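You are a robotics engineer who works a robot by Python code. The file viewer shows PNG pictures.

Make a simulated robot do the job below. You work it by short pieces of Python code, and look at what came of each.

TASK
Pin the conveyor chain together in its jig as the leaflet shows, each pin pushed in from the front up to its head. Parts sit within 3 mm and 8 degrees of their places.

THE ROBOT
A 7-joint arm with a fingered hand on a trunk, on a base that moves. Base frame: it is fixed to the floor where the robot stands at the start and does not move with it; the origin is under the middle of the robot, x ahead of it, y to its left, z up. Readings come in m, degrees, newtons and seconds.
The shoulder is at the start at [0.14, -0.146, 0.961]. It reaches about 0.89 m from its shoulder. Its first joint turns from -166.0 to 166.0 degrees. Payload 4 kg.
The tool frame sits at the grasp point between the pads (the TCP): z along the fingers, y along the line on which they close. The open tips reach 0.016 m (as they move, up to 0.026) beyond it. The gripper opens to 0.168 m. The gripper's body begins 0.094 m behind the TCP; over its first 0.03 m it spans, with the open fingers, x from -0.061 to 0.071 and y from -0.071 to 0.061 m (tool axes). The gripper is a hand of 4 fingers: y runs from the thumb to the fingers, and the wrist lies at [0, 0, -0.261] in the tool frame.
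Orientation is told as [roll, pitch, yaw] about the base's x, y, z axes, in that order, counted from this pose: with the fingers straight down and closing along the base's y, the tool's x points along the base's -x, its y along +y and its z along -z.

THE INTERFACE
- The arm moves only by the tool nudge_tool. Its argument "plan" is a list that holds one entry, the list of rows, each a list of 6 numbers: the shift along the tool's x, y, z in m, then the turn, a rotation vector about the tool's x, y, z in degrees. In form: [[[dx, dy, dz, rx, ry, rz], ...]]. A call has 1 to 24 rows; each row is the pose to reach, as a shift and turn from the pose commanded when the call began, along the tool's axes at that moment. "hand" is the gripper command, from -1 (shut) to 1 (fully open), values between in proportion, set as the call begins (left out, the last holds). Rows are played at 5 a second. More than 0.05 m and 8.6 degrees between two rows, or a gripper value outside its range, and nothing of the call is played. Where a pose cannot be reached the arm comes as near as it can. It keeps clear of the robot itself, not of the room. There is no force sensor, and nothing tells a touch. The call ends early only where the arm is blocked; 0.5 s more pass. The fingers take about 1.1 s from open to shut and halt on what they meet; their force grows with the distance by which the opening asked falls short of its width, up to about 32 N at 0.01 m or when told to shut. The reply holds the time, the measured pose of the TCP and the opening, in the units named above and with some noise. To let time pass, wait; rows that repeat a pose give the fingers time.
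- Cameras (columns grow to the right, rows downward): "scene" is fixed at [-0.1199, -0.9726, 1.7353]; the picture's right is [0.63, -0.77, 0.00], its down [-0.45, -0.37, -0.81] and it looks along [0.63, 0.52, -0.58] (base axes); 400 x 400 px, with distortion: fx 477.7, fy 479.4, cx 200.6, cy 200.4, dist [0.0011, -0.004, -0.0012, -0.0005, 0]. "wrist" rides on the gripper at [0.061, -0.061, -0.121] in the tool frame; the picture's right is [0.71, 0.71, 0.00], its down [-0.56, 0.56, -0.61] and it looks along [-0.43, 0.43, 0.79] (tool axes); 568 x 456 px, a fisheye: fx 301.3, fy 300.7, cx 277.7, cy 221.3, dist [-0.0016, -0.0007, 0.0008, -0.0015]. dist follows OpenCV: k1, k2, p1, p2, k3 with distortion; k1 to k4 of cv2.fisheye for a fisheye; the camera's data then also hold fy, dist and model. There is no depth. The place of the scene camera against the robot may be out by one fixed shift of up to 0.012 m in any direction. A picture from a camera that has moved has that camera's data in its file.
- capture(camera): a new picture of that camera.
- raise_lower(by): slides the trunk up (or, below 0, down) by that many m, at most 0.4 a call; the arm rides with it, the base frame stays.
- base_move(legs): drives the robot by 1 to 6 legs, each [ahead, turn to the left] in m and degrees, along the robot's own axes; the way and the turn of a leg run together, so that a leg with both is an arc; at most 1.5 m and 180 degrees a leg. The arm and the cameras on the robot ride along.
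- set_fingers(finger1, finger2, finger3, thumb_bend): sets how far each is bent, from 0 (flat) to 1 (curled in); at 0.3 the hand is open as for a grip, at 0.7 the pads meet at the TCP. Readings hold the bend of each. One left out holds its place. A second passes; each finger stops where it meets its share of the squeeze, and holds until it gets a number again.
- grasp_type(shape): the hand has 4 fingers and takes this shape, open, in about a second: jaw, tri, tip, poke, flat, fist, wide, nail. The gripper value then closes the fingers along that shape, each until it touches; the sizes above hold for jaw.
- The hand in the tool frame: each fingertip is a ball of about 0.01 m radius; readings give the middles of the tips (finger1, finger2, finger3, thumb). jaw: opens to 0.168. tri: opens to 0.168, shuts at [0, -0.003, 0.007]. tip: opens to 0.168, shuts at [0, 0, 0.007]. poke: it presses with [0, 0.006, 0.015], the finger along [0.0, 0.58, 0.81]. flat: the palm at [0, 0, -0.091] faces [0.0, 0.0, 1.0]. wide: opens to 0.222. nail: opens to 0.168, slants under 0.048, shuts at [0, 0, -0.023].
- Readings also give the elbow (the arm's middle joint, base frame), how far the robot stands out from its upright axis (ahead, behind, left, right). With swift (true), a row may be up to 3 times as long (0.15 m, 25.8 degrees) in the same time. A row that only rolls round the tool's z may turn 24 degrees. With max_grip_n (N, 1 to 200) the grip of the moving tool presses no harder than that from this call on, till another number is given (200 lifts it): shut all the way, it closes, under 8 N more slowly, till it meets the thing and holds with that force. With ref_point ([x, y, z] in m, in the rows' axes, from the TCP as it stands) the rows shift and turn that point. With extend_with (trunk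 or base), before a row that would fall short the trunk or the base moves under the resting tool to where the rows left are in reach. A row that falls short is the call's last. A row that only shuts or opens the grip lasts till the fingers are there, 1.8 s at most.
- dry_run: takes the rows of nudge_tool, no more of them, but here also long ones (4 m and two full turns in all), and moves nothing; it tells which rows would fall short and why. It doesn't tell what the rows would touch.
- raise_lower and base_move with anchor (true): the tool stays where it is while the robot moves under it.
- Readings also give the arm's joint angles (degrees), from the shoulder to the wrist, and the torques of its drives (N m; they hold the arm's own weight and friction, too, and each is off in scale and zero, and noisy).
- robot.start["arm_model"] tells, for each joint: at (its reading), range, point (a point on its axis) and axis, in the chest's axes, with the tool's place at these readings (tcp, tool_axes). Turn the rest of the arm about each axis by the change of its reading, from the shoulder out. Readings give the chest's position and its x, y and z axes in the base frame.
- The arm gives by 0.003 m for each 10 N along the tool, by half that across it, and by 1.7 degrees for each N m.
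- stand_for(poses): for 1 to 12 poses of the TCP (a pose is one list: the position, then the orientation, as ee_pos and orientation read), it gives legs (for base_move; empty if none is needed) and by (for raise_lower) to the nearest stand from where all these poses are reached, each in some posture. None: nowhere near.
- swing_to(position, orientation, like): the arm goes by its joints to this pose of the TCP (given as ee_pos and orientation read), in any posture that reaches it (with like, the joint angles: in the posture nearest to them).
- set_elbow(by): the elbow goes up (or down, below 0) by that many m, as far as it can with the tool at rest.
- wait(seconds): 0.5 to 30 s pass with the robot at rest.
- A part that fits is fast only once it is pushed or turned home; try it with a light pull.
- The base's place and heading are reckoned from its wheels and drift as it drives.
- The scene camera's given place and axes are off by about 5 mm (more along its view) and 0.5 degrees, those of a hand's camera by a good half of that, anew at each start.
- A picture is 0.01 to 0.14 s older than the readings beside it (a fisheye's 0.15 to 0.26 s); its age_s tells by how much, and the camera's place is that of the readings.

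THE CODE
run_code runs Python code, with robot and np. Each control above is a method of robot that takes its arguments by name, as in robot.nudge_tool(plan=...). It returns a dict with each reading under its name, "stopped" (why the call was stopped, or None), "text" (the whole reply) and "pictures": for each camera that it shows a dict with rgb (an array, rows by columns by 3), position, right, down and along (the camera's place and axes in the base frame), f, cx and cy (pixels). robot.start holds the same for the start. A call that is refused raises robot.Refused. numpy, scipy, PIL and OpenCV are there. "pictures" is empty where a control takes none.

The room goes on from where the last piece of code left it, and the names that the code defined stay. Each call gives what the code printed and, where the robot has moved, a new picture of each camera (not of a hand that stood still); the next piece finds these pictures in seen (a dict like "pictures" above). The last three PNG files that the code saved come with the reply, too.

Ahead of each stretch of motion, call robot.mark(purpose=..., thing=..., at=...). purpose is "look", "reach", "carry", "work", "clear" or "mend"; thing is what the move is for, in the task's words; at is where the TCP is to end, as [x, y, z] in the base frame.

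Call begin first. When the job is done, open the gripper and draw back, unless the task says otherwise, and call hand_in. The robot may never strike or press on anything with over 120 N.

Request:
begin()

```text
The code runs in /workdir/runs/start0.
clock: 0.0
ee_pos: [0.3354, -0.1357, 1.065]
orientation: [0.1, 0.0, 0.1]
grip_width: 0.1678
shape: jaw
bend: [0.3, 0.3, 0.3, 0.3]
fingertips: [[0.0924, 0.0, 0.0066], [0.0008, 0.0928, 0.0067], [-0.0925, 0.0004, 0.0074], [0.0005, -0.0931, 0.0066]]
joint angles: [61.3, -56.4, -26.9, 117.2, -21.1, 89.8, -73.8]
joint torques: [-0.13, 0.33, -2.15, -5.9, 0.08, 0.08, 0.09]
elbow: [0.0514, -0.1366, 1.2915]
trunk travel left (down, up): [-0.525, 0.065]
robot x, y, heading: [0.0005, -0.0055, -0.0]
stands out: [0.441, 0.255, 0.267, 0.267]
chest position: [0.0004, 0.0011, 1.0417]
chest axes: [[1.0, 0.0, 0.0], [0.0, 1.0, 0.0], [0.0, 0.0, 1.0]]
at 0 s; pictures: scene, wrist
```

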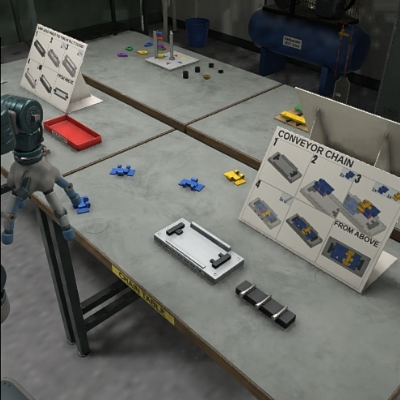

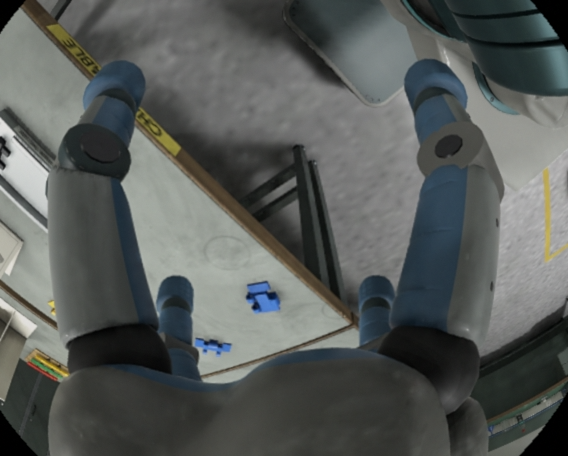

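```python
from PIL import Image
import cv2, json
st=robot.start
print({k:v for k,v in st.items() if k not in('pictures','text')})
for k,p in st['pictures'].items(): print(k,{a:b for a,b in p.items() if a!='rgb'})
def crop(img,box,s,name):
    im=Image.fromarray(np.asarray(img).astype(np.uint8)).crop(box)
    im=im.resize((im.width*s,im.height*s),Image.BICUBIC); im.save(name)
S=st['pictures']['scene']['rgb']
crop(S,(230,115,400,300),6,'a.png')
crop(S,(140,200,310,340),7,'b.png')
crop(S,(60,140,260,230),6,'c.png')
```

```text
{'stopped': None, 'clock': 0.0, 'ee_pos': [0.3354, -0.1357, 1.065], 'orientation': [0.1, 0.0, 0.1], 'grip_width': 0.1678, 'shape': 'jaw', 'bend': [0.3, 0.3, 0.3, 0.3], 'fingertips': [[0.0924, 0.0, 0.0066], [0.0008, 0.0928, 0.0067], [-0.0925, 0.0004, 0.0074], [0.0005, -0.0931, 0.0066]], 'joint angles': [61.3, -56.4, -26.9, 117.2, -21.1, 89.8, -73.8], 'joint torques': [-0.13, 0.33, -2.15, -5.9, 0.08, 0.08, 0.09], 'elbow': [0.0514, -0.1366, 1.2915], 'trunk travel left (down, up)': [-0.525, 0.065], 'robot x, y, heading': [0.0005, -0.0055, -0.0], 'stands out': [0.441, 0.255, 0.267, 0.267], 'chest position': [0.0004, 0.0011, 1.0417], 'chest axes': [[1.0, 0.0, 0.0], [0.0, 1.0, 0.0], [0.0, 0.0, 1.0]], 'arm_model': {'at': [61.27, -56.37, -26.95, 117.18, -21.08, 89.77, -73.82], 'range': [[-164.0, 164.0], [-135.0, 135.0], [-84.0, 118.0], [2.0, 147.0], [-84.0, 84.0], [-115.0, 115.0], [-172.0, 172.0]], 'point': [[0.06, 0.0, -0.1597], [0.1398, -0.1455, -0.0797], [0.1398, -0.1455, 0.0001], [0.0533, -0.1381, 0.2502], [0.2642, -0.1562, 0.2852], [0.3361, -0.1353, 0.285], [0.3361, -0.1352, 0.215]], 'axis': [[0.0, 0.0, -1.0], [0.0, 0.0, -1.0], [0.0855, 0.9963, 0.0], [0.0855, 0.9963, 0.0], [-0.0041, 0.0003, -1.0], [-0.2786, 0.9604, 0.0014], [-0.0003, 0.0014, -1.0]], 'slides':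 [False, False, False, False, False, False, False], 'tcp': [0.3361, -0.135, 0.0242], 'tool_axes': [[-1.0, 0.0001, 0.0003], [0.0001, 1.0, 0.0014], [-0.0003, 0.0014, -1.0]]}}
scene {'position': array([-0.1199, -0.9726,  1.7353]), 'right': array([ 0.6326, -0.7744,  0.    ]), 'down': array([-0.4496, -0.3673, -0.8142]), 'along': array([ 0.6305,  0.5151, -0.5806]), 'f': 477.7, 'cx': 200.6, 'cy': 200.4, 'fy': 479.4, 'dist': array([ 0.0011, -0.004 , -0.0012, -0.0005,  0.    ]), 'model': 'radial', 'age_s': 0.018}
wrist {'position': array([ 0.2745, -0.1962,  1.1853]), 'right': array([-0.7061,  0.7081,  0.0017]), 'down': array([0.5597, 0.5567, 0.6138]), 'along': array([ 0.4337,  0.4343, -0.7895]), 'f': 301.3, 'cx': 277.7, 'cy': 221.3, 'fy': 300.7, 'dist': array([-0.0016, -0.0007,  0.0008, -0.0015]), 'model': 'fisheye', 'age_s': 0.22}
at 0 s; pictures: a.png, b.png, c.png
```

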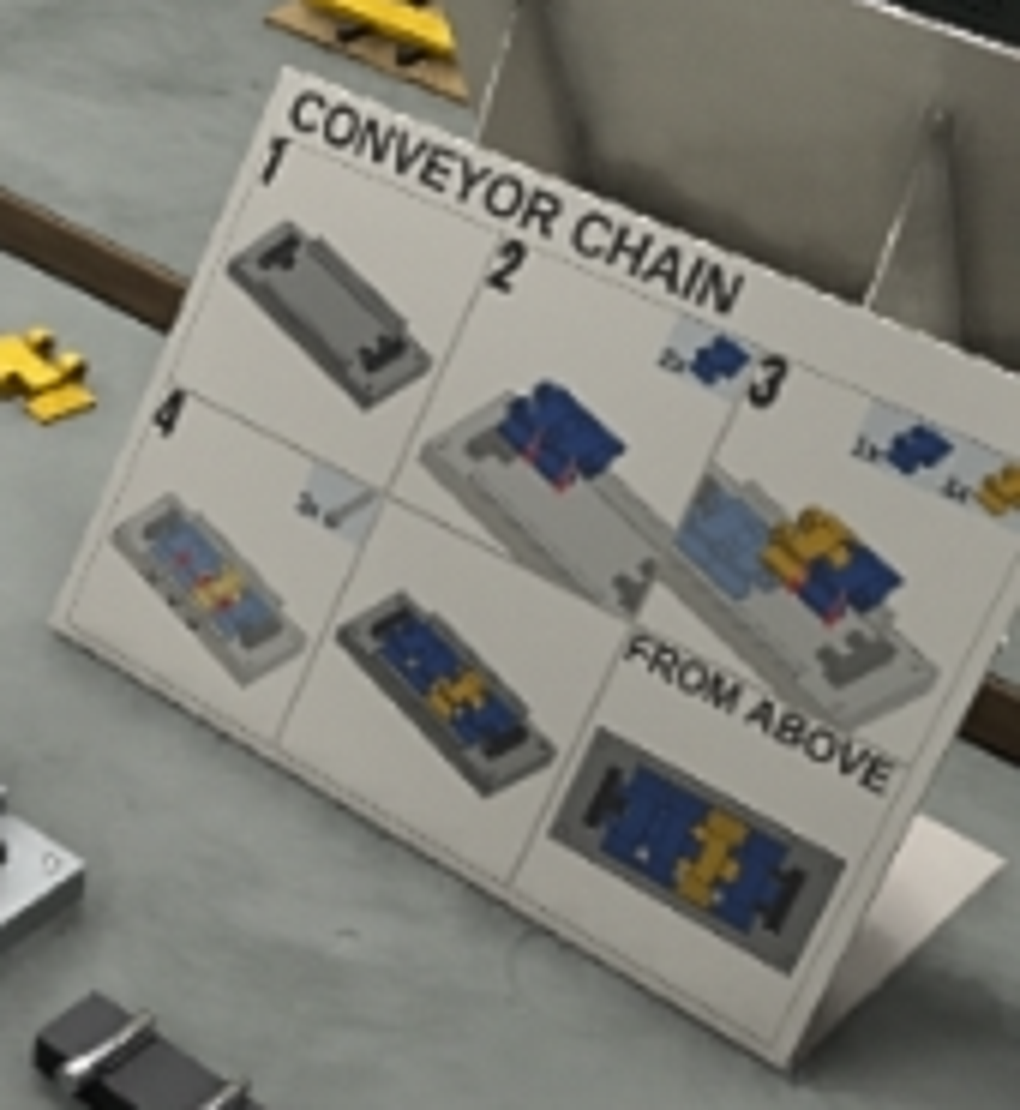

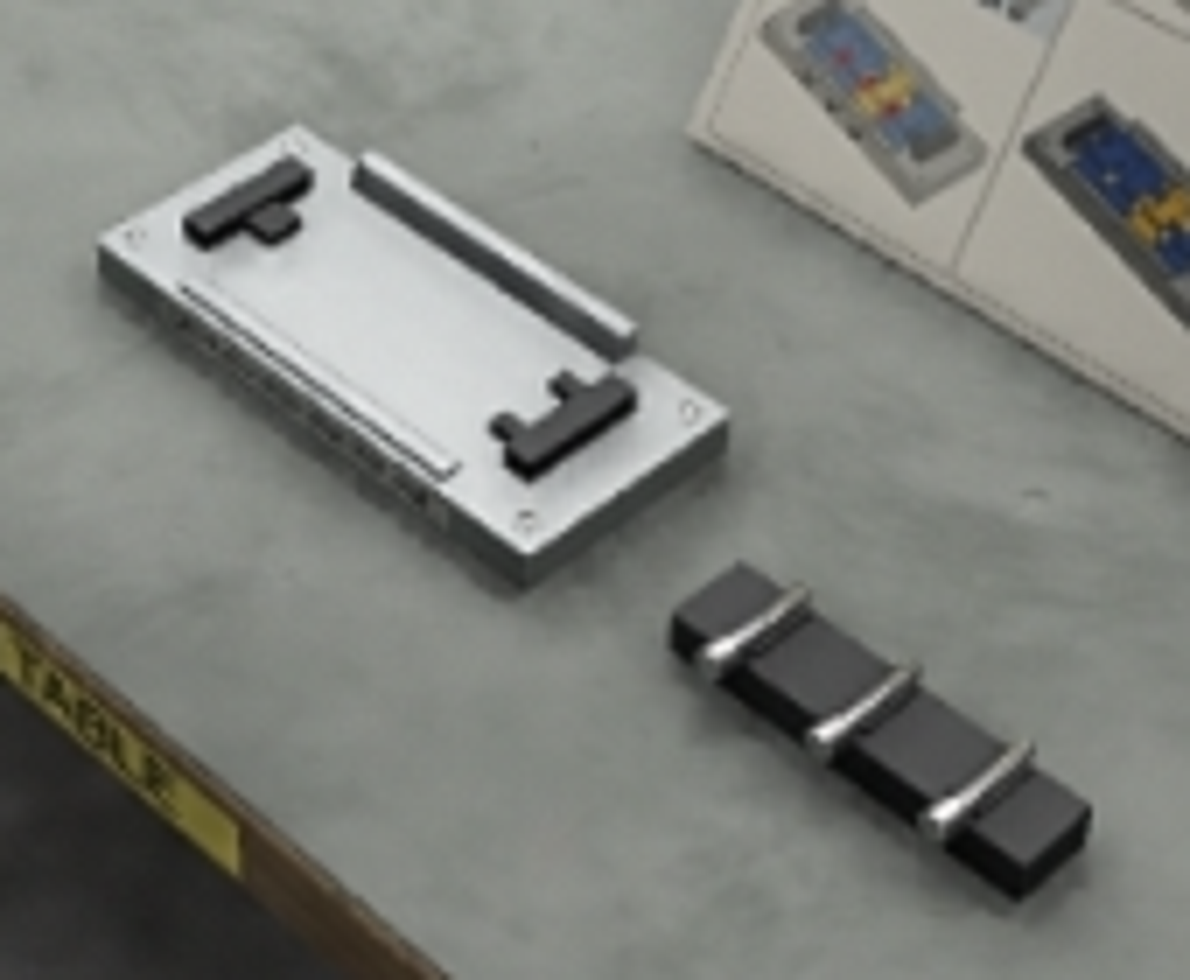

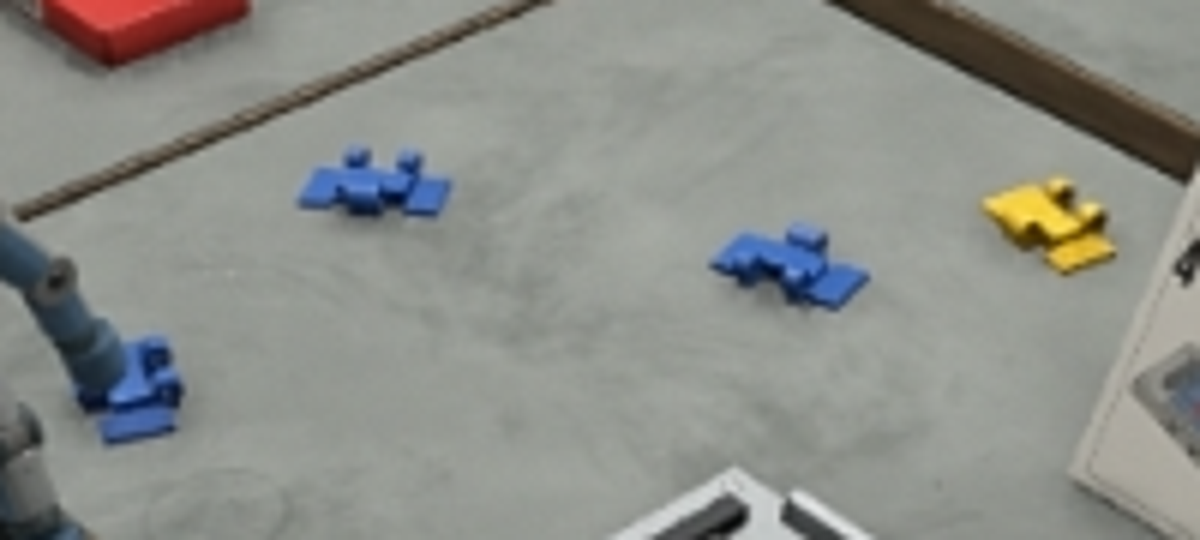

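```python
from scipy.spatial.transform import Rotation as Rot
np.set_printoptions(precision=4,suppress=True,linewidth=150)
def camR(p): return np.array([p['right'],p['down'],p['along']],float)
def Kof(p): return np.array([[p['f'],0,p['cx']],[0,p['fy'],p['cy']],[0,0,1.]])
def ray(p,uv):
    uv=np.asarray(uv,float).reshape(-1,1,2)
    if p['model']=='fisheye':
        n=cv2.fisheye.undistortPoints(uv,Kof(p),np.asarray(p['dist'],float)[:4]).reshape(-1,2)
    else:
        n=cv2.undistortPoints(uv,Kof(p),np.asarray(p['dist'],float)).reshape(-1,2)
    d=np.c_[n,np.ones(len(n))]@camR(p)
    d/=np.linalg.norm(d,axis=1,keepdims=True)
    return d
def proj(p,X):
    X=np.asarray(X,float).reshape(-1,3)
    c=(X-p['position'])@camR(p).T
    if p['model']=='fisheye':
        r=np.hypot(c[:,0],c[:,1]); th=np.arctan2(r,c[:,2]); k=p['dist']
        thd=th*(1+k[0]*th**2+k[1]*th**4+k[2]*th**6+k[3]*th**8)
        s=thd/np.maximum(r,1e-12)
        return np.c_[p['f']*c[:,0]*s+p['cx'],p['fy']*c[:,1]*s+p['cy']]
    uv,_=cv2.projectPoints(c.reshape(-1,1,3),np.zeros(3),np.zeros(3),Kof(p),np.asarray(p['dist'],float))
    return uv.reshape(-1,2)
def onz(p,uv,z):
    d=ray(p,uv); t=(z-p['position'][2])/d[:,2]
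    return p['position']+d*t[:,None]
def tri(obs):
    A=np.zeros((3,3));b=np.zeros(3)
    for p,uv in obs:
        d=ray(p,uv)[0];M=np.eye(3)-np.outer(d,d);A+=M;b+=M@p['position']
    X=np.linalg.solve(A,b)
    return X,[ (proj(p,X)[0]-np.asarray(uv)).round(1) for p,uv in obs]
def avg(cam,n=8):
    ps=[robot.capture(camera=cam) for i in range(n)]
    ps=[q['pictures'][cam] for q in ps]
    p=dict(ps[-1]); p['rgb']=np.mean([q['rgb'].astype(float) for q in ps],0)
    for k in('position','right','down','along'): p[k]=np.mean([q[k] for q in ps],0)
    return p
r=robot.capture(camera='scene'); print(r.keys(), r['text'])
S0=avg('scene',16);W0=avg('wrist',16)
crop(S0['rgb'],(290,200,400,300),10,'a.png')
crop(W0['rgb'],(170,250,370,390),6,'b.png')
crop(W0['rgb'],(0,0,200,300),4,'c.png')
print(tri([(S0,(123,171)),(W0,(213,346))]))
print(tri([(S0,(82,205)),(W0,(263,298))]))
```

```text
dict_keys(['stopped', 'text', 'taken', 'pictures']) taken
(array([0.7944, 0.1207, 0.8657]), [array([-0.3, -1.1]), array([-0.4, -1.8])])
(array([0.5813, 0.0763, 0.8639]), [array([ 0.2, -1.7]), array([ 0.6, -3.2])])
at 0 s; pictures: a.png, b.png, c.png
```

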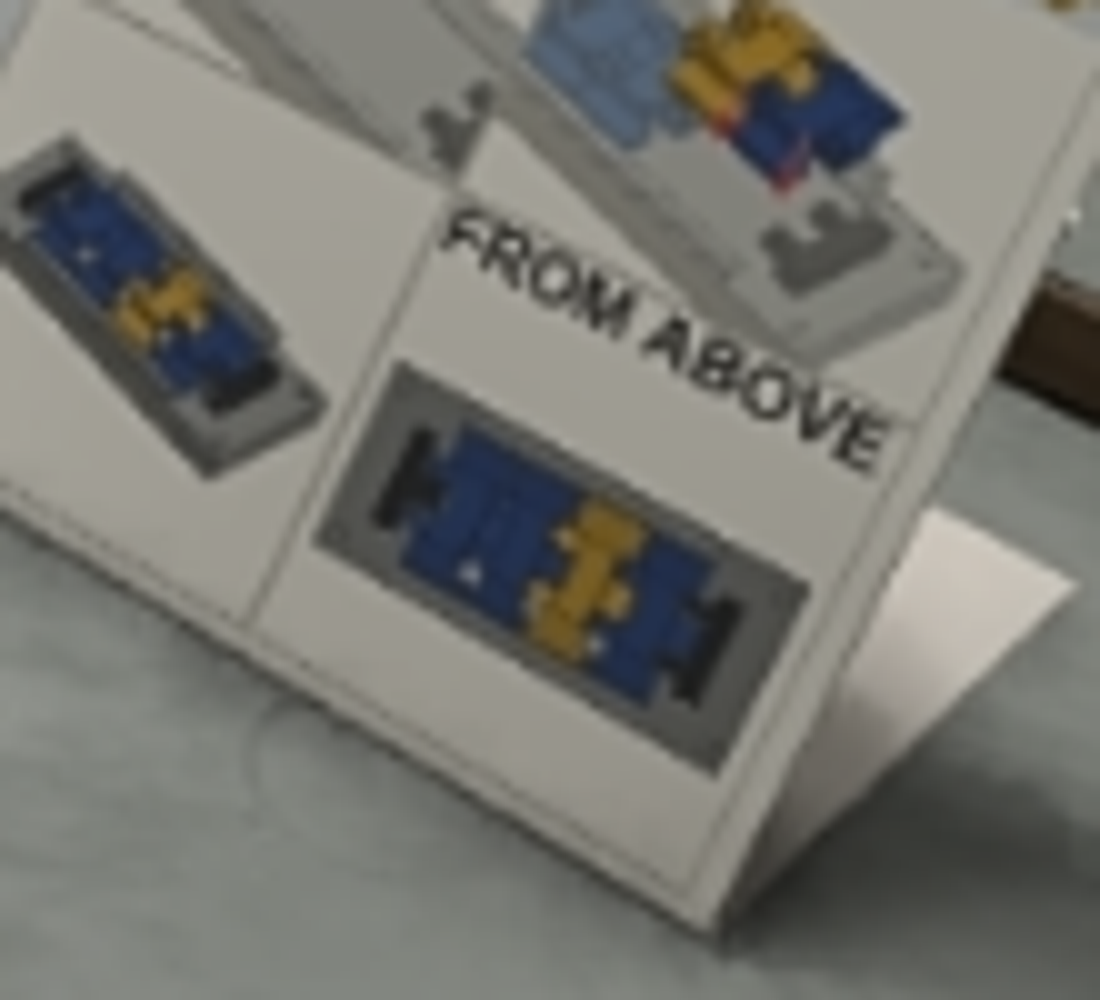

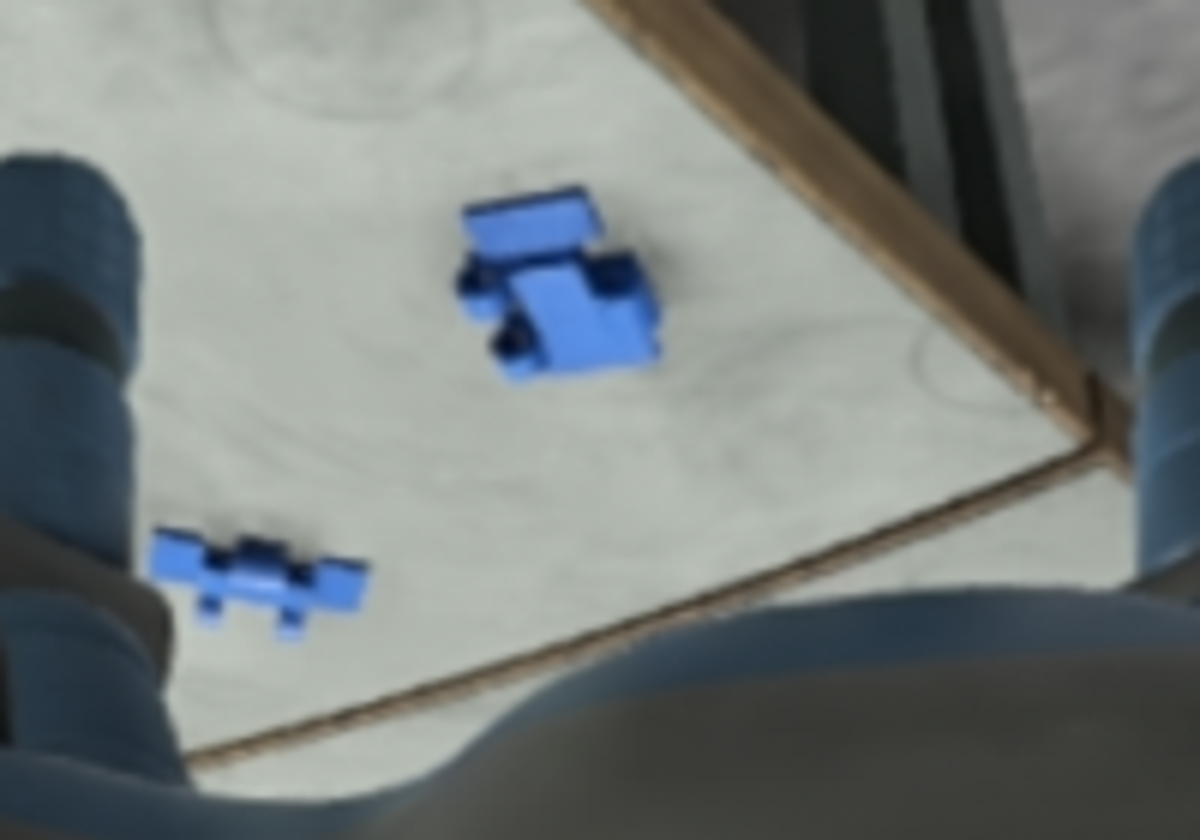

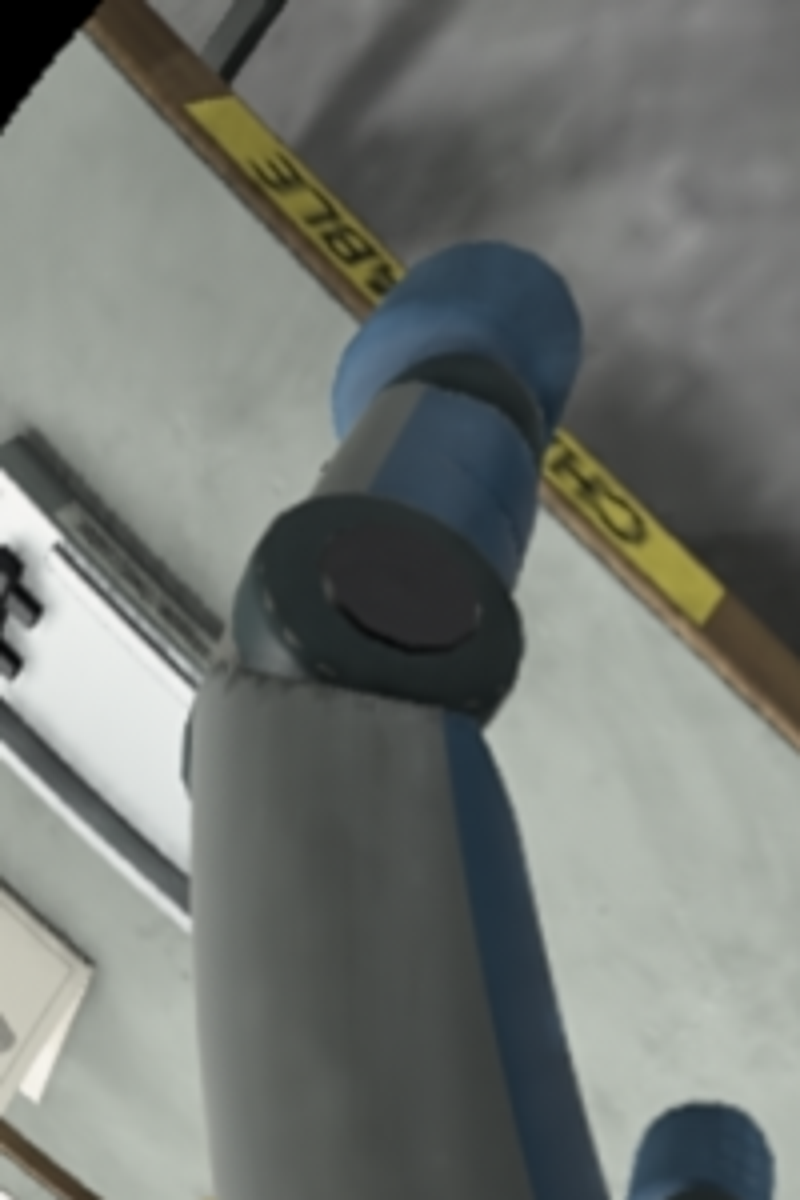

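```python
def ortho(p,x0,x1,y0,y1,z,res,name=None,grid=0.05):
    # picture up = +x, left = +y
    xs=np.arange(x1,x0,-res); ys=np.arange(y1,y0,-res)
    X,Y=np.meshgrid(xs,ys,indexing='ij')
    uv=proj(p,np.c_[X.ravel(),Y.ravel(),np.full(X.size,z)]).reshape(*X.shape,2).astype(np.float32)
    im=cv2.remap(np.asarray(p['rgb'],np.float32),uv[...,0],uv[...,1],cv2.INTER_CUBIC)
    im=np.ascontiguousarray(np.clip(im,0,255).astype(np.uint8))
    if grid:
        for x in np.arange(np.ceil(x0/grid)*grid,x1,grid):
            r=int(round((x1-x)/res)); cv2.line(im,(0,r),(12,r),(255,0,0),1); cv2.putText(im,'%.3f'%x,(14,r+4),0,0.4,(255,0,0),1)
            for y in np.arange(np.ceil(y0/grid)*grid,y1,grid):
                c=int(round((y1-y)/res)); cv2.drawMarker(im,(c,r),(255,0,0),cv2.MARKER_CROSS,5,1)
        for y in np.arange(np.ceil(y0/grid)*grid,y1,grid):
            c=int(round((y1-y)/res)); cv2.line(im,(c,0),(c,12),(255,0,0),1); cv2.putText(im,'%.3f'%y,(c-20,24),0,0.4,(255,0,0),1)
    if name: Image.fromarray(im).save(name)
    return im
ortho(S0,0.42,1.15,-0.75,0.25,0.865,0.0008,'a.png')
# table corner / jig corners
print(tri([(S0,(63.3,175.8)),(W0,(353,325))]))
print(tri([(S0,(140+527/7-.5,200+553/7-.5)),(W0,(-.5,116.5))]))
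print(tri([(S0,(140+527/7-.5,200+588/7-.5)),(W0,(7,107))]))
print(tri([(S0,(140+688/7-.5,200+135/7-.5)),(W0,(23,241))]))
print(tri([(S0,(140+358/7-.5,200+152/7-.5)),(W0,(47.5,233))]))
```

```text
(array([-0.3276, -1.3033,  1.955 ]), [array([ -1.7, -15.7]), array([1524.7, 2044.1])])
(array([ 0.5901, -0.4426,  0.8658]), [array([ 0.9, -2.2]), array([ 2.1, -3.7])])
(array([ 0.585 , -0.4456,  0.8497]), [array([ 0.5, -1.1]), array([ 1.1, -1.8])])
(array([ 0.8352, -0.3375,  0.8585]), [array([ 0.1, -1.3]), array([ 0.5, -2. ])])
(array([ 0.6882, -0.2765,  0.906 ]), [array([ 0.1, -0.9]), array([ 0.5, -1.6])])
at 0 s; pictures: a.png
```

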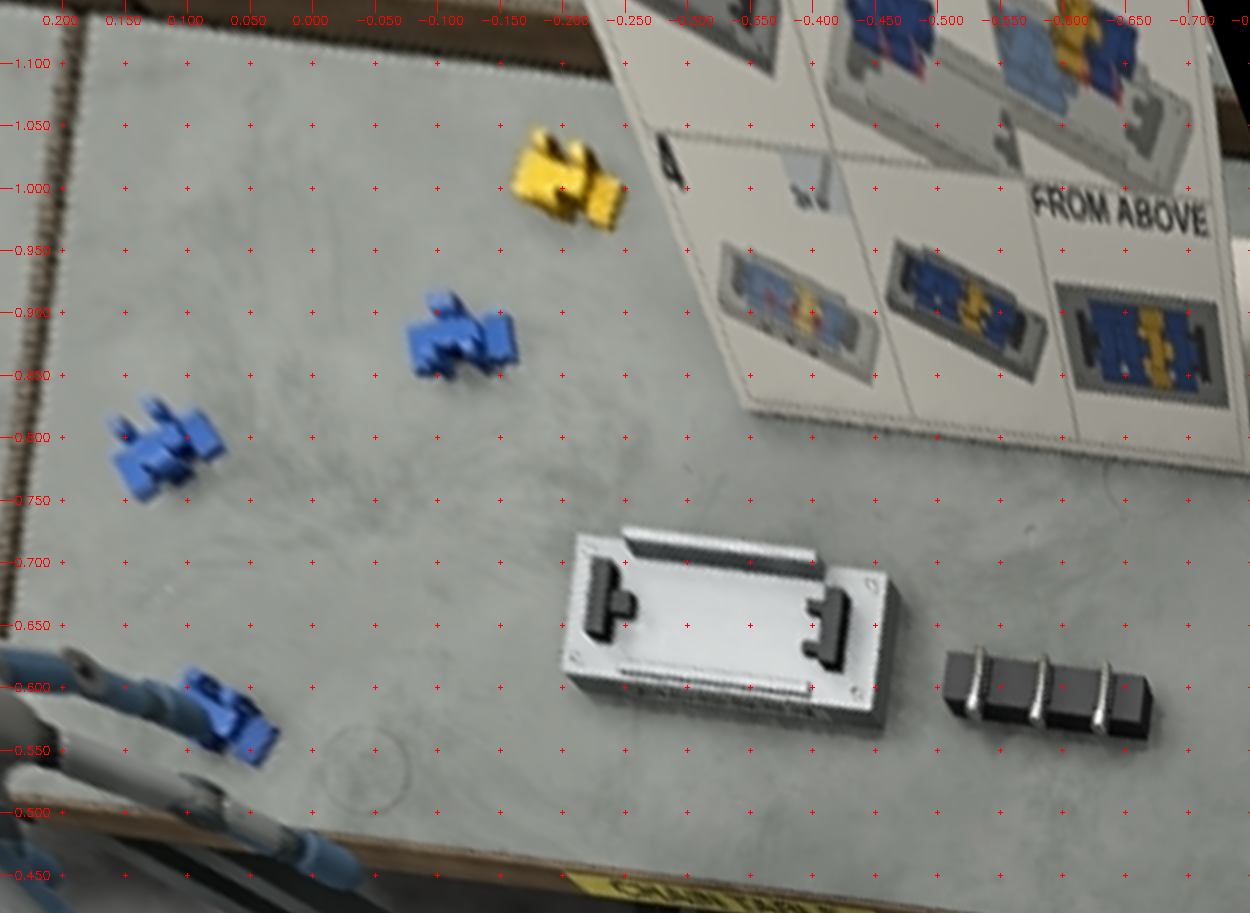

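```python
R0=np.diag([-1.,1.,-1.])
def Rof(o): return Rot.from_euler('xyz',o,degrees=True).as_matrix()@R0
def oof(R): return Rot.from_matrix(R@R0.T).as_euler('xyz',degrees=True)
tests={'L1':[0.58,0.076,0.88,0,0,0],'L2':[0.79,0.12,0.88,0,0,0],'L3':[0.875,-0.12,0.88,0,0,0],'Y':[1.0,-0.2,0.88,0,0,0],'J':[0.65,-0.33,0.9,0,0,80],'P':[0.58,-0.63,0.89,0,0,0]}
for k,v in tests.items():
    r=robot.stand_for(poses=[v]); print(k,r['text'])
print(robot.stand_for(poses=list(tests.values()))['text'])
print(robot.stand_for(poses=[tests[k] for k in('L1','L2','L3','Y','J')])['text'])
crop(S0['rgb'],(0,80,130,400),3,'a.png')
crop(W0['rgb'],(260,0,568,260),4,'b.png')
```

```text
L1 legs: [[0.0, -90.0], [-0.075, 0.0], [0.0, 90.0]]
by: 0.0
L2 legs: [[0.0, 18.4], [0.2372, 0.0], [0.0, -18.4]]
by: 0.0
L3 legs: [[0.225, 0.0], [0.0, 15.0]]
by: 0.0
Y legs: [[0.0, -9.5], [0.4562, 0.0], [0.0, 9.5]]
by: -0.1
J legs: [[0.0, -45.0], [0.1061, 0.0], [0.0, 45.0]]
by: 0.0
P legs: [[0.0, -45.0], [0.2121, 0.0], [0.0, 45.0]]
by: 0.0
legs: [[0.0, -9.5], [0.4562, 0.0], [0.0, 9.5]]
by: -0.1
legs: [[0.0, -9.5], [0.4562, 0.0], [0.0, 9.5]]
by: -0.1
at 0 s; pictures: scene, wrist, a.png, b.png
```

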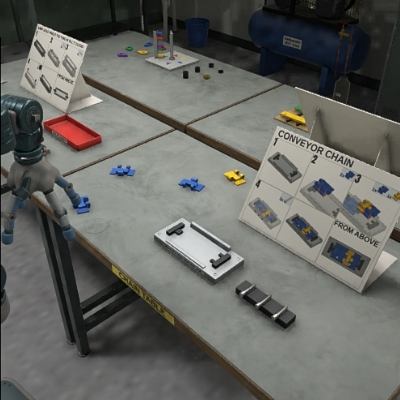

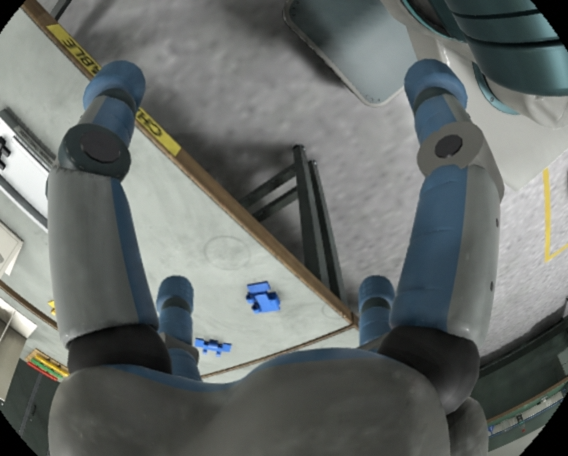

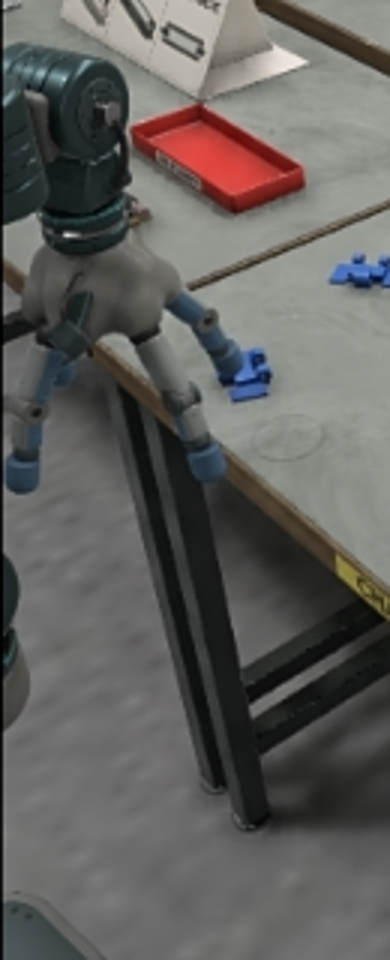

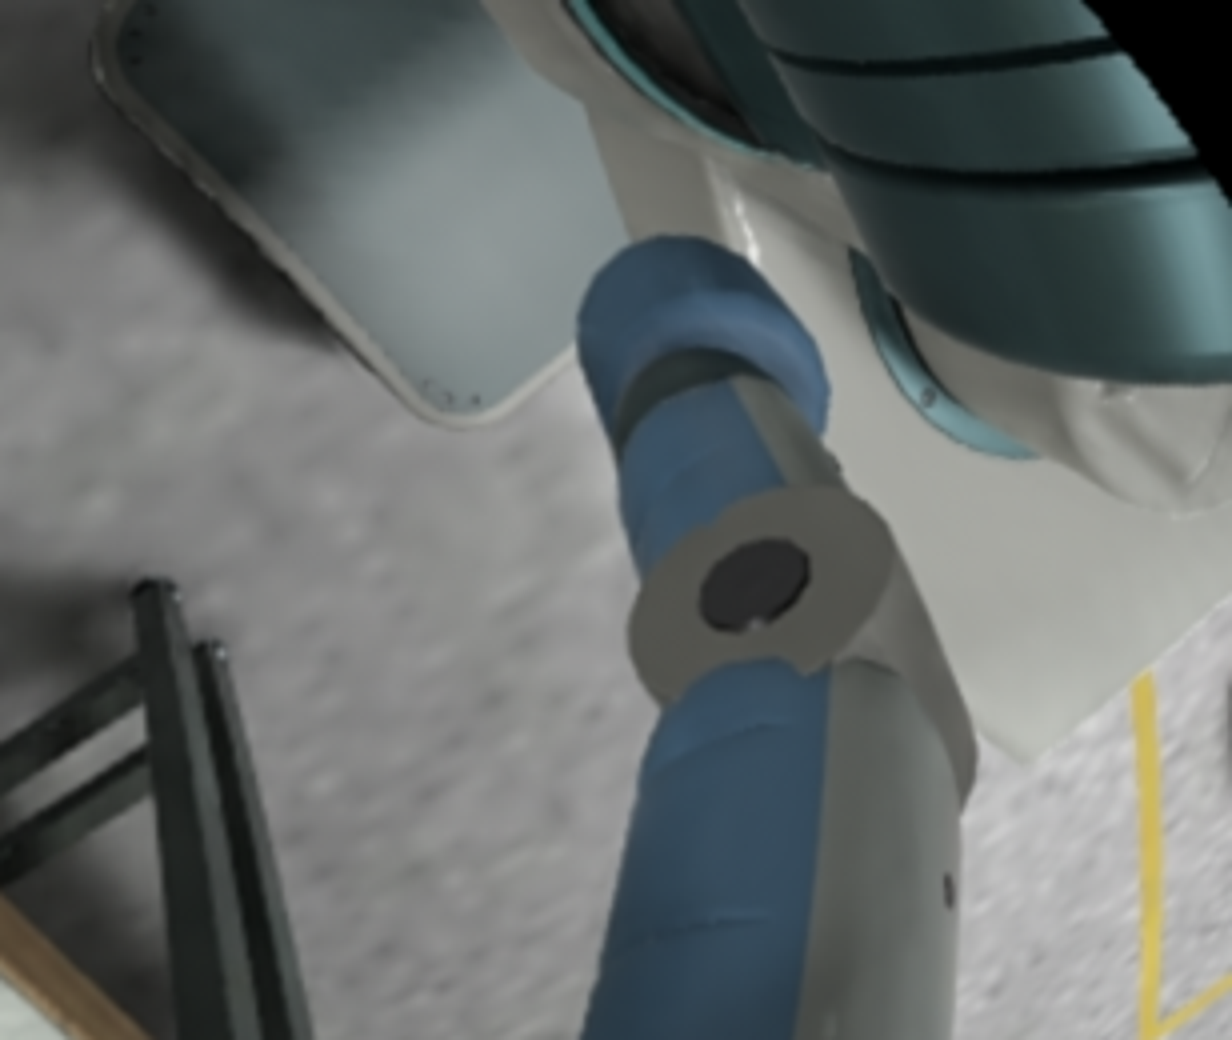

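```python
AM=st['arm_model']
q_at=np.array(AM['at']); PT=np.array(AM['point']); AX=np.array(AM['axis']); AX/=np.linalg.norm(AX,axis=1,keepdims=True)
RNG=np.array(AM['range'])
def fk(q,full=False):
    R=np.eye(3);t=np.zeros(3);pts=[]
    for i in range(7):
        pts.append(R@PT[i]+t)
        Ri=Rot.from_rotvec(AX[i]*np.radians(q[i]-q_at[i])).as_matrix()
        t=t+R@(PT[i]-Ri@PT[i]); R=R@Ri
    p=R@np.array(AM['tcp'])+t; Rt=R@np.array(AM['tool_axes']).T
    return (p,Rt,np.array(pts)) if full else (p,Rt)
print(fk(np.zeros(7),True))
ch=np.array(st['chest position'])
for z in (0.8,0.85,0.9,0.95,1.0,1.05):
    print(z,proj(S0,[0.14,-0.1455,z]),proj(W0,[0.14,-0.1455,z]),proj(W0,[0.06,0,z]))
print('leg feet',onz(S0,[(83,355),(70.5,343)],0),onz(W0,[(299,147),(313,162)],0))
print('base corners',onz(W0,[(372,106),(284,12)],0.25),onz(S0,[(8,378)],0.25))
print('table corner',onz(W0,[(353,325),(60,48)],0.853))
crop(S0['rgb'],(0,240,60,400),6,'a.png')
crop(W0['rgb'],(350,0,568,200),5,'b.png')
```

```text
(array([0.2261, 0.    , 0.8096]), array([[ 0.0001, -1.    ,  0.0002],
       [ 1.    ,  0.0001,  0.0001],
       [-0.0001,  0.0002,  1.    ]]), array([[ 0.06  ,  0.    , -0.1597],
       [ 0.2259,  0.    , -0.0797],
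       [ 0.2259,  0.    ,  0.0001],
       [ 0.2619,  0.    ,  0.2624],
       [ 0.2261,  0.    ,  0.4739],
       [ 0.226 ,  0.0001,  0.5488],
       [ 0.226 ,  0.0001,  0.6188]]))
0.8 [[ -0.1477 344.4446]] [[385.8257 -13.6803]] [[485.7181  44.0804]]
0.85 [[ -5.4416 330.5781]] [[400.8831 -17.2729]] [[507.2181  50.0773]]
0.9 [[-11.0224 315.9585]] [[420.4166 -21.3985]] [[532.469   58.2125]]
0.95 [[-16.9141 300.5229]] [[446.5035 -25.9461]] [[562.014   69.3825]]
1.0 [[-23.1435 284.2011]] [[482.4189 -30.3284]] [[596.1137  84.8333]]
1.05 [[-29.7405 266.9146]] [[533.0046 -32.4449]] [[634.2447 106.1724]]
leg feet [[0.5582 0.2355 0.    ]
 [0.5639 0.3276 0.    ]] [[0.5772 0.2365 0.    ]
 [0.5825 0.3325 0.    ]]
base corners [[ 0.2373  0.2002  0.25  ]
 [ 0.2369 -0.2061  0.25  ]] [[0.2311 0.1903 0.25  ]]
table corner [[ 0.5407  0.2918  0.853 ]
 [ 0.4543 -0.3914  0.853 ]]
at 0 s; pictures: a.png, b.png
```

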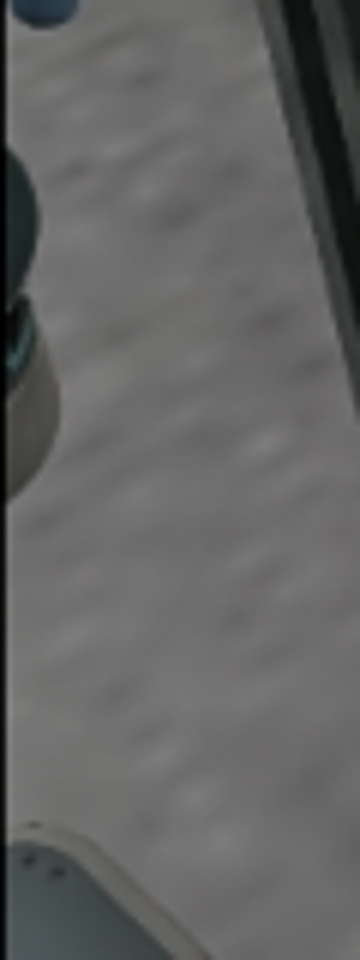

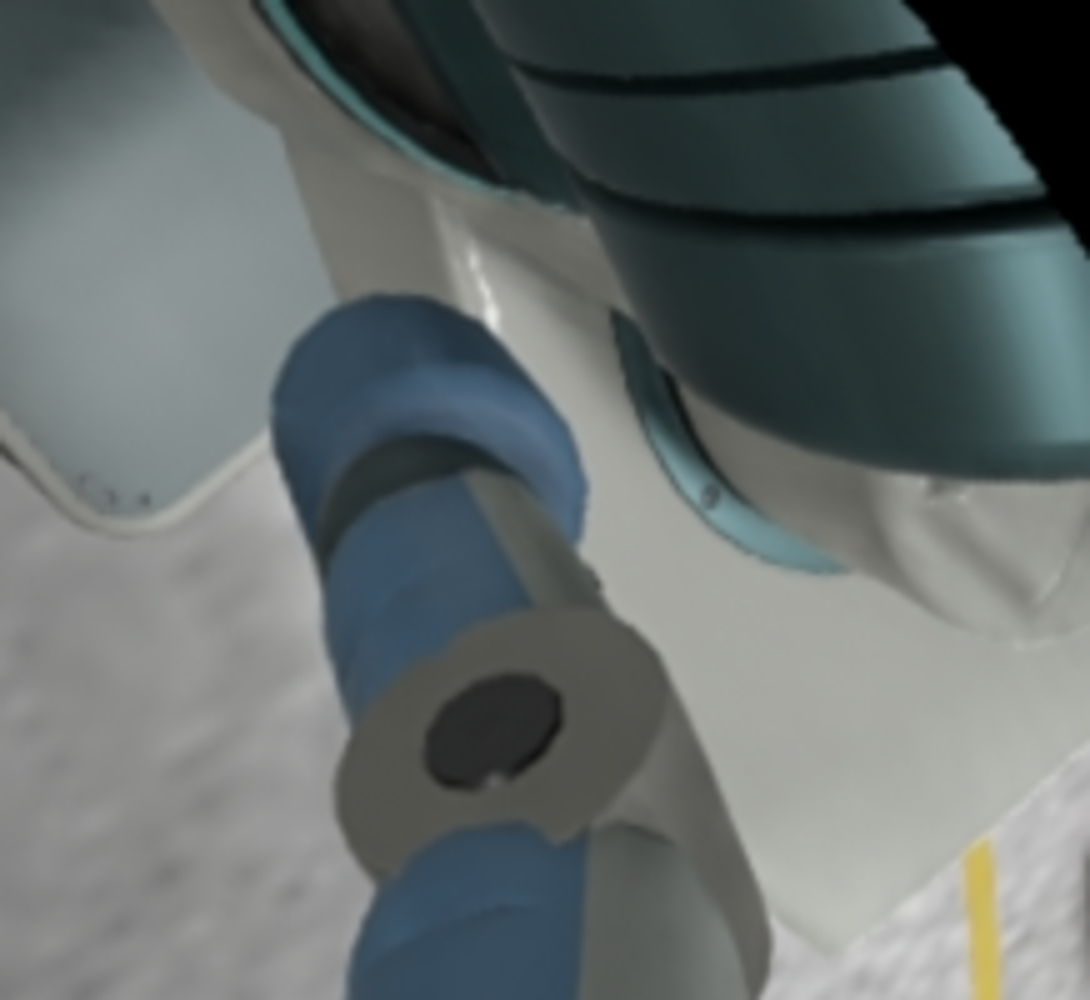

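```python
for z in (0.84,0.88):
    print(z,onz(W0,[(437,40),(448,65),(517,190),(566,150),(406,25),(418,60),(473,63),(490,98),(519,114)],z))
ortho(W0,-0.15,0.35,-0.3,0.35,0.88,0.0007,'a.png')
from scipy.optimize import least_squares
def ik(p,R,q0,w=1e-3):
    def f(q):
        pp,RR=fk(q)
        return np.r_[(pp-p),0.2*Rot.from_matrix(RR@R.T).as_rotvec(),w*np.radians(q-q0)]
    s=least_squares(f,np.clip(q0,RNG[:,0]+1,RNG[:,1]-1),bounds=(RNG[:,0],RNG[:,1]))
    return s.x,np.linalg.norm(s.fun[:6])
for x in (0.55,0.6,0.65,0.7,0.74,0.76,0.78):
    q,e=ik(np.array([x,0,0.875-1.1067]),Rof([0,0,0]),q_at)
    print(x,q.round(0),round(e,4))
for row in ([-0.3,0,0.19,0,0,0],[-0.35,0.135,0.19,0,0,0],[-0.40,0.135,0.19,0,0,0],[-0.43,0.135,0.19,0,0,0]):
    print(robot.dry_run(plan=[[row]])['text'])
```

```text
0.84 [[ 0.1424 -0.0641  0.84  ]
 [ 0.1481 -0.0297  0.84  ]
 [ 0.1295  0.2345  0.84  ]
 [-0.0027  0.2391  0.84  ]
 [ 0.1648 -0.1015  0.84  ]
 [ 0.1788 -0.059   0.84  ]
 [ 0.1144 -0.0105  0.84  ]
 [ 0.1152  0.0474  0.84  ]
 [ 0.0783  0.1022  0.84  ]]
0.88 [[ 0.1577 -0.0794  0.88  ]
 [ 0.1628 -0.049   0.88  ]
 [ 0.1463  0.1846  0.88  ]
 [ 0.0294  0.1887  0.88  ]
 [ 0.1775 -0.1125  0.88  ]
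 [ 0.1899 -0.0749  0.88  ]
 [ 0.133  -0.032   0.88  ]
 [ 0.1336  0.0192  0.88  ]
 [ 0.1011  0.0676  0.88  ]]
0.55 [ 42. -59.  29. 107.  -0.  44. -73.] 0.0
0.6 [ 38. -52.  36.  95.  -0.  49. -76.] 0.0
0.65 [ 33. -45.  43.  82.  -0.  54. -79.] 0.0
0.7 [ 27. -35.  52.  67.  -0.  61. -81.] 0.0
0.74 [ 19. -25.  60.  51.  -0.  69. -84.] 0.0
0.76 [ 14. -18.  66.  40.  -0.  74. -86.] 0.0001
0.78 [  1.  -2.  78.  17.  -0.  85. -90.] 0.0009
every row is in reach
fingertips at the last pose, as now bent (base frame): [[0.543, -0.135, 0.868], [0.636, -0.042, 0.868], [0.729, -0.135, 0.868], [0.636, -0.228, 0.868]]
every row is in reach
fingertips at the last pose, as now bent (base frame): [[0.593, 0.0, 0.868], [0.686, 0.093, 0.868], [0.779, 0.0, 0.868], [0.686, -0.093, 0.868]]
every row is in reach
fingertips at the last pose, as now bent (base frame): [[0.643, 0.0, 0.868], [0.736, 0.093, 0.868], [0.829, 0.0, 0.868], [0.736, -0.093, 0.868]]
every row is in reach
fingertips at the last pose, as now bent (base frame): [[0.673, 0.0, 0.868], [0.766, 0.093, 0.868], [0.859, 0.0, 0.868], [0.766, -0.093, 0.868]]
at 0 s; pictures: scene, wrist, a.png
```

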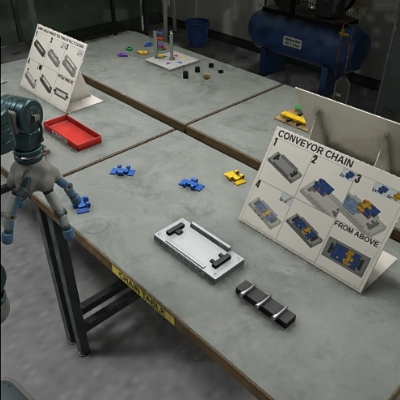

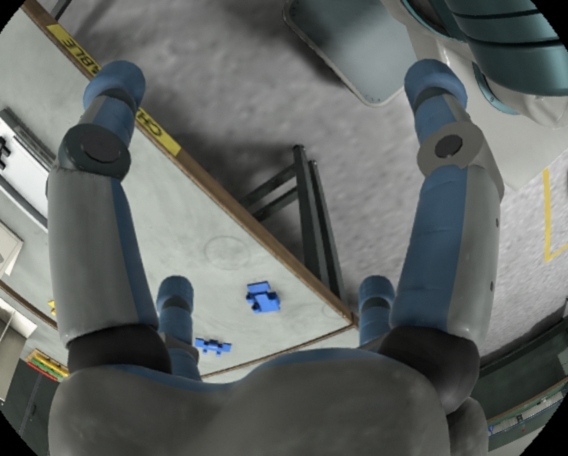

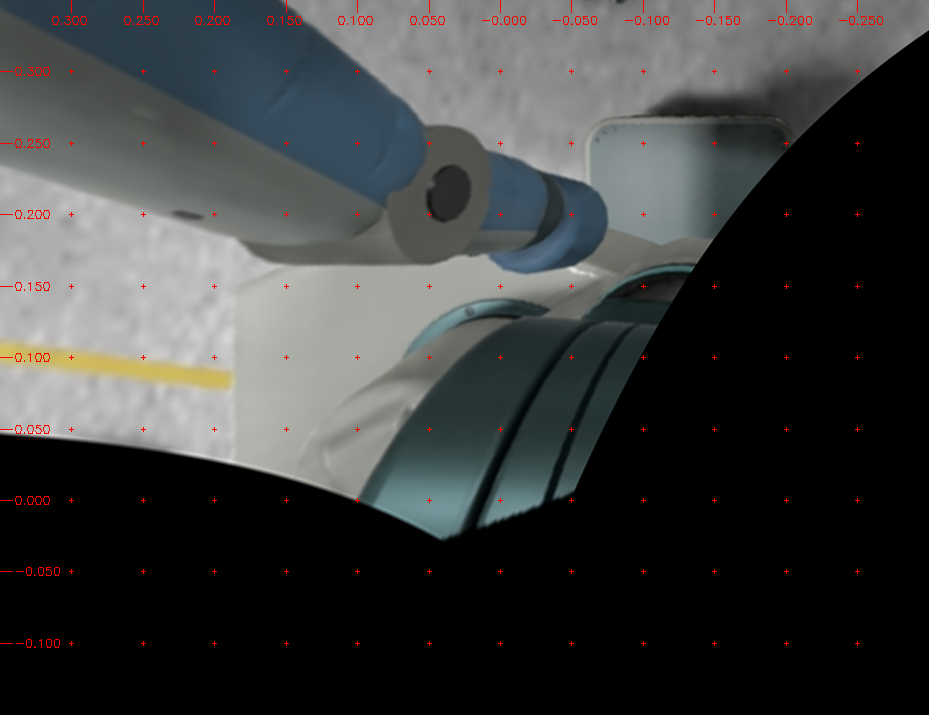

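```python
def sim(legs):
    x=y=h=0
    for a,t in legs:
        t=np.radians(t)
        c=a*(np.sin(t/2)/(t/2) if abs(t)>1e-9 else 1)
        x+=c*np.cos(h+t/2);y+=c*np.sin(h+t/2);h+=t
    return x,y,np.degrees(h), x*0.992-y*0.125, x*0.125+y*0.992
legs=[[0.08,-38],[0.198,31]]
print(sim(legs))
robot.mark(purpose='reach',thing='conveyor chain links',at=[0.57,-0.28,1.125])
def show(r):
    print({k:r[k] for k in ('stopped','clock','ee_pos','orientation','grip_width','bend','fingertips','joint angles','joint torques','robot x, y, heading','chest position','trunk travel left (down, up)') if k in r})
r=robot.raise_lower(by=0.06); show(r)
r=robot.base_move(legs=legs); show(r); print(r['text'])
```

```text
(np.float64(0.2549677975983603), np.float64(-0.1004211972780549), np.float64(-7.0000000000000036), np.float64(0.26548070487733033), np.float64(-0.06774685300003543))
{'stopped': None, 'clock': 1.3, 'ee_pos': [0.3355, -0.1343, 1.1249], 'orientation': [0.1, 0.0, 0.1], 'grip_width': 0.1678, 'bend': [0.3, 0.3, 0.3, 0.3], 'fingertips': [[0.0924, 0.0, 0.0066], [0.0008, 0.0928, 0.0067], [-0.0925, 0.0004, 0.0074], [0.0005, -0.0931, 0.0066]], 'joint angles': [61.3, -55.9, -26.9, 117.2, -22.0, 89.8, -73.4], 'joint torques': [0.4, -0.06, -1.79, -6.12, -0.01, 0.16, 0.12], 'robot x, y, heading': [0.0005, -0.0055, -0.0], 'chest position': [-0.0003, 0.0008, 1.1009], 'trunk travel left (down, up)': [-0.585, 0.005]}
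{'stopped': None, 'clock': 5.2, 'ee_pos': [0.5684, -0.2783, 1.1239], 'orientation': [0.1, 0.1, -7.3], 'grip_width': 0.1678, 'bend': [0.3, 0.3, 0.3, 0.3], 'fingertips': [[0.0924, 0.0, 0.0066], [0.0008, 0.0928, 0.0067], [-0.0925, 0.0004, 0.0074], [0.0005, -0.0931, 0.0066]], 'joint angles': [60.9, -55.6, -27.1, 117.3, -21.8, 89.8, -73.5], 'joint torques': [0.54, 0.35, -2.02, -5.83, -0.01, 0.02, 0.06], 'robot x, y, heading': [0.2514, -0.1009, -7.2], 'chest position': [0.2515, -0.1034, 1.1002], 'trunk travel left (down, up)': [-0.585, 0.005]}
clock: 5.2
ee_pos: [0.5684, -0.2783, 1.1239]
orientation: [0.1, 0.1, -7.3]
grip_width: 0.1678
shape: jaw
bend: [0.3, 0.3, 0.3, 0.3]
fingertips: [[0.0924, 0.0, 0.0066], [0.0008, 0.0928, 0.0067], [-0.0925, 0.0004, 0.0074], [0.0005, -0.0931, 0.0066]]
joint angles: [60.9, -55.6, -27.1, 117.3, -21.8, 89.8, -73.5]
joint torques: [0.54, 0.35, -2.02, -5.83, -0.01, 0.02, 0.06]
elbow: [0.2896, -0.2469, 1.3486]
trunk travel left (down, up): [-0.585, 0.005]
robot x, y, heading: [0.2514, -0.1009, -7.2]
stands out: [0.441, 0.256, 0.267, 0.267]
chest position: [0.2515, -0.1034, 1.1002]
chest axes: [[0.9922, -0.1243, -0.0003], [0.1243, 0.9922, 0.0], [0.0003, 0.0, 1.0]]
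at 5 s; pictures: scene, wrist
```

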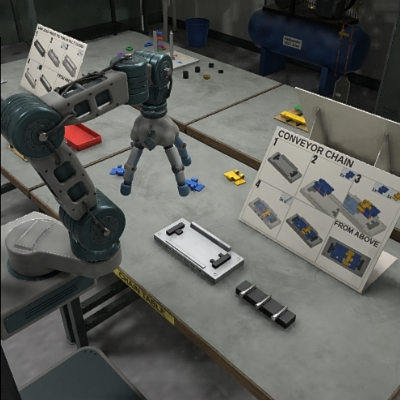

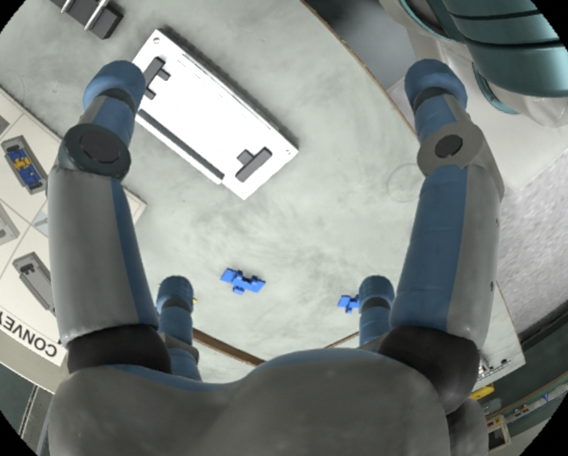

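```python
cur=r
S1=avg('scene',12);W1=avg('wrist',12)
print({a:b for a,b in W1.items() if a!='rgb'})
crop(W1['rgb'],(120,20,310,210),6,'a.png')
crop(W1['rgb'],(190,250,380,330),6,'b.png')
crop(S1['rgb'],(60,140,260,230),6,'c.png')
```

```text
{'position': array([ 0.4988, -0.3324,  1.245 ]), 'right': array([-0.6137,  0.7896,  0.0019]), 'down': array([0.6233, 0.483 , 0.615 ]), 'along': array([ 0.4847,  0.3786, -0.7885]), 'f': 301.3, 'cx': 277.7, 'cy': 221.3, 'fy': 300.7, 'dist': array([-0.0016, -0.0007,  0.0008, -0.0015]), 'model': 'fisheye', 'age_s': 0.222}
at 5 s; pictures: a.png, b.png, c.png
```

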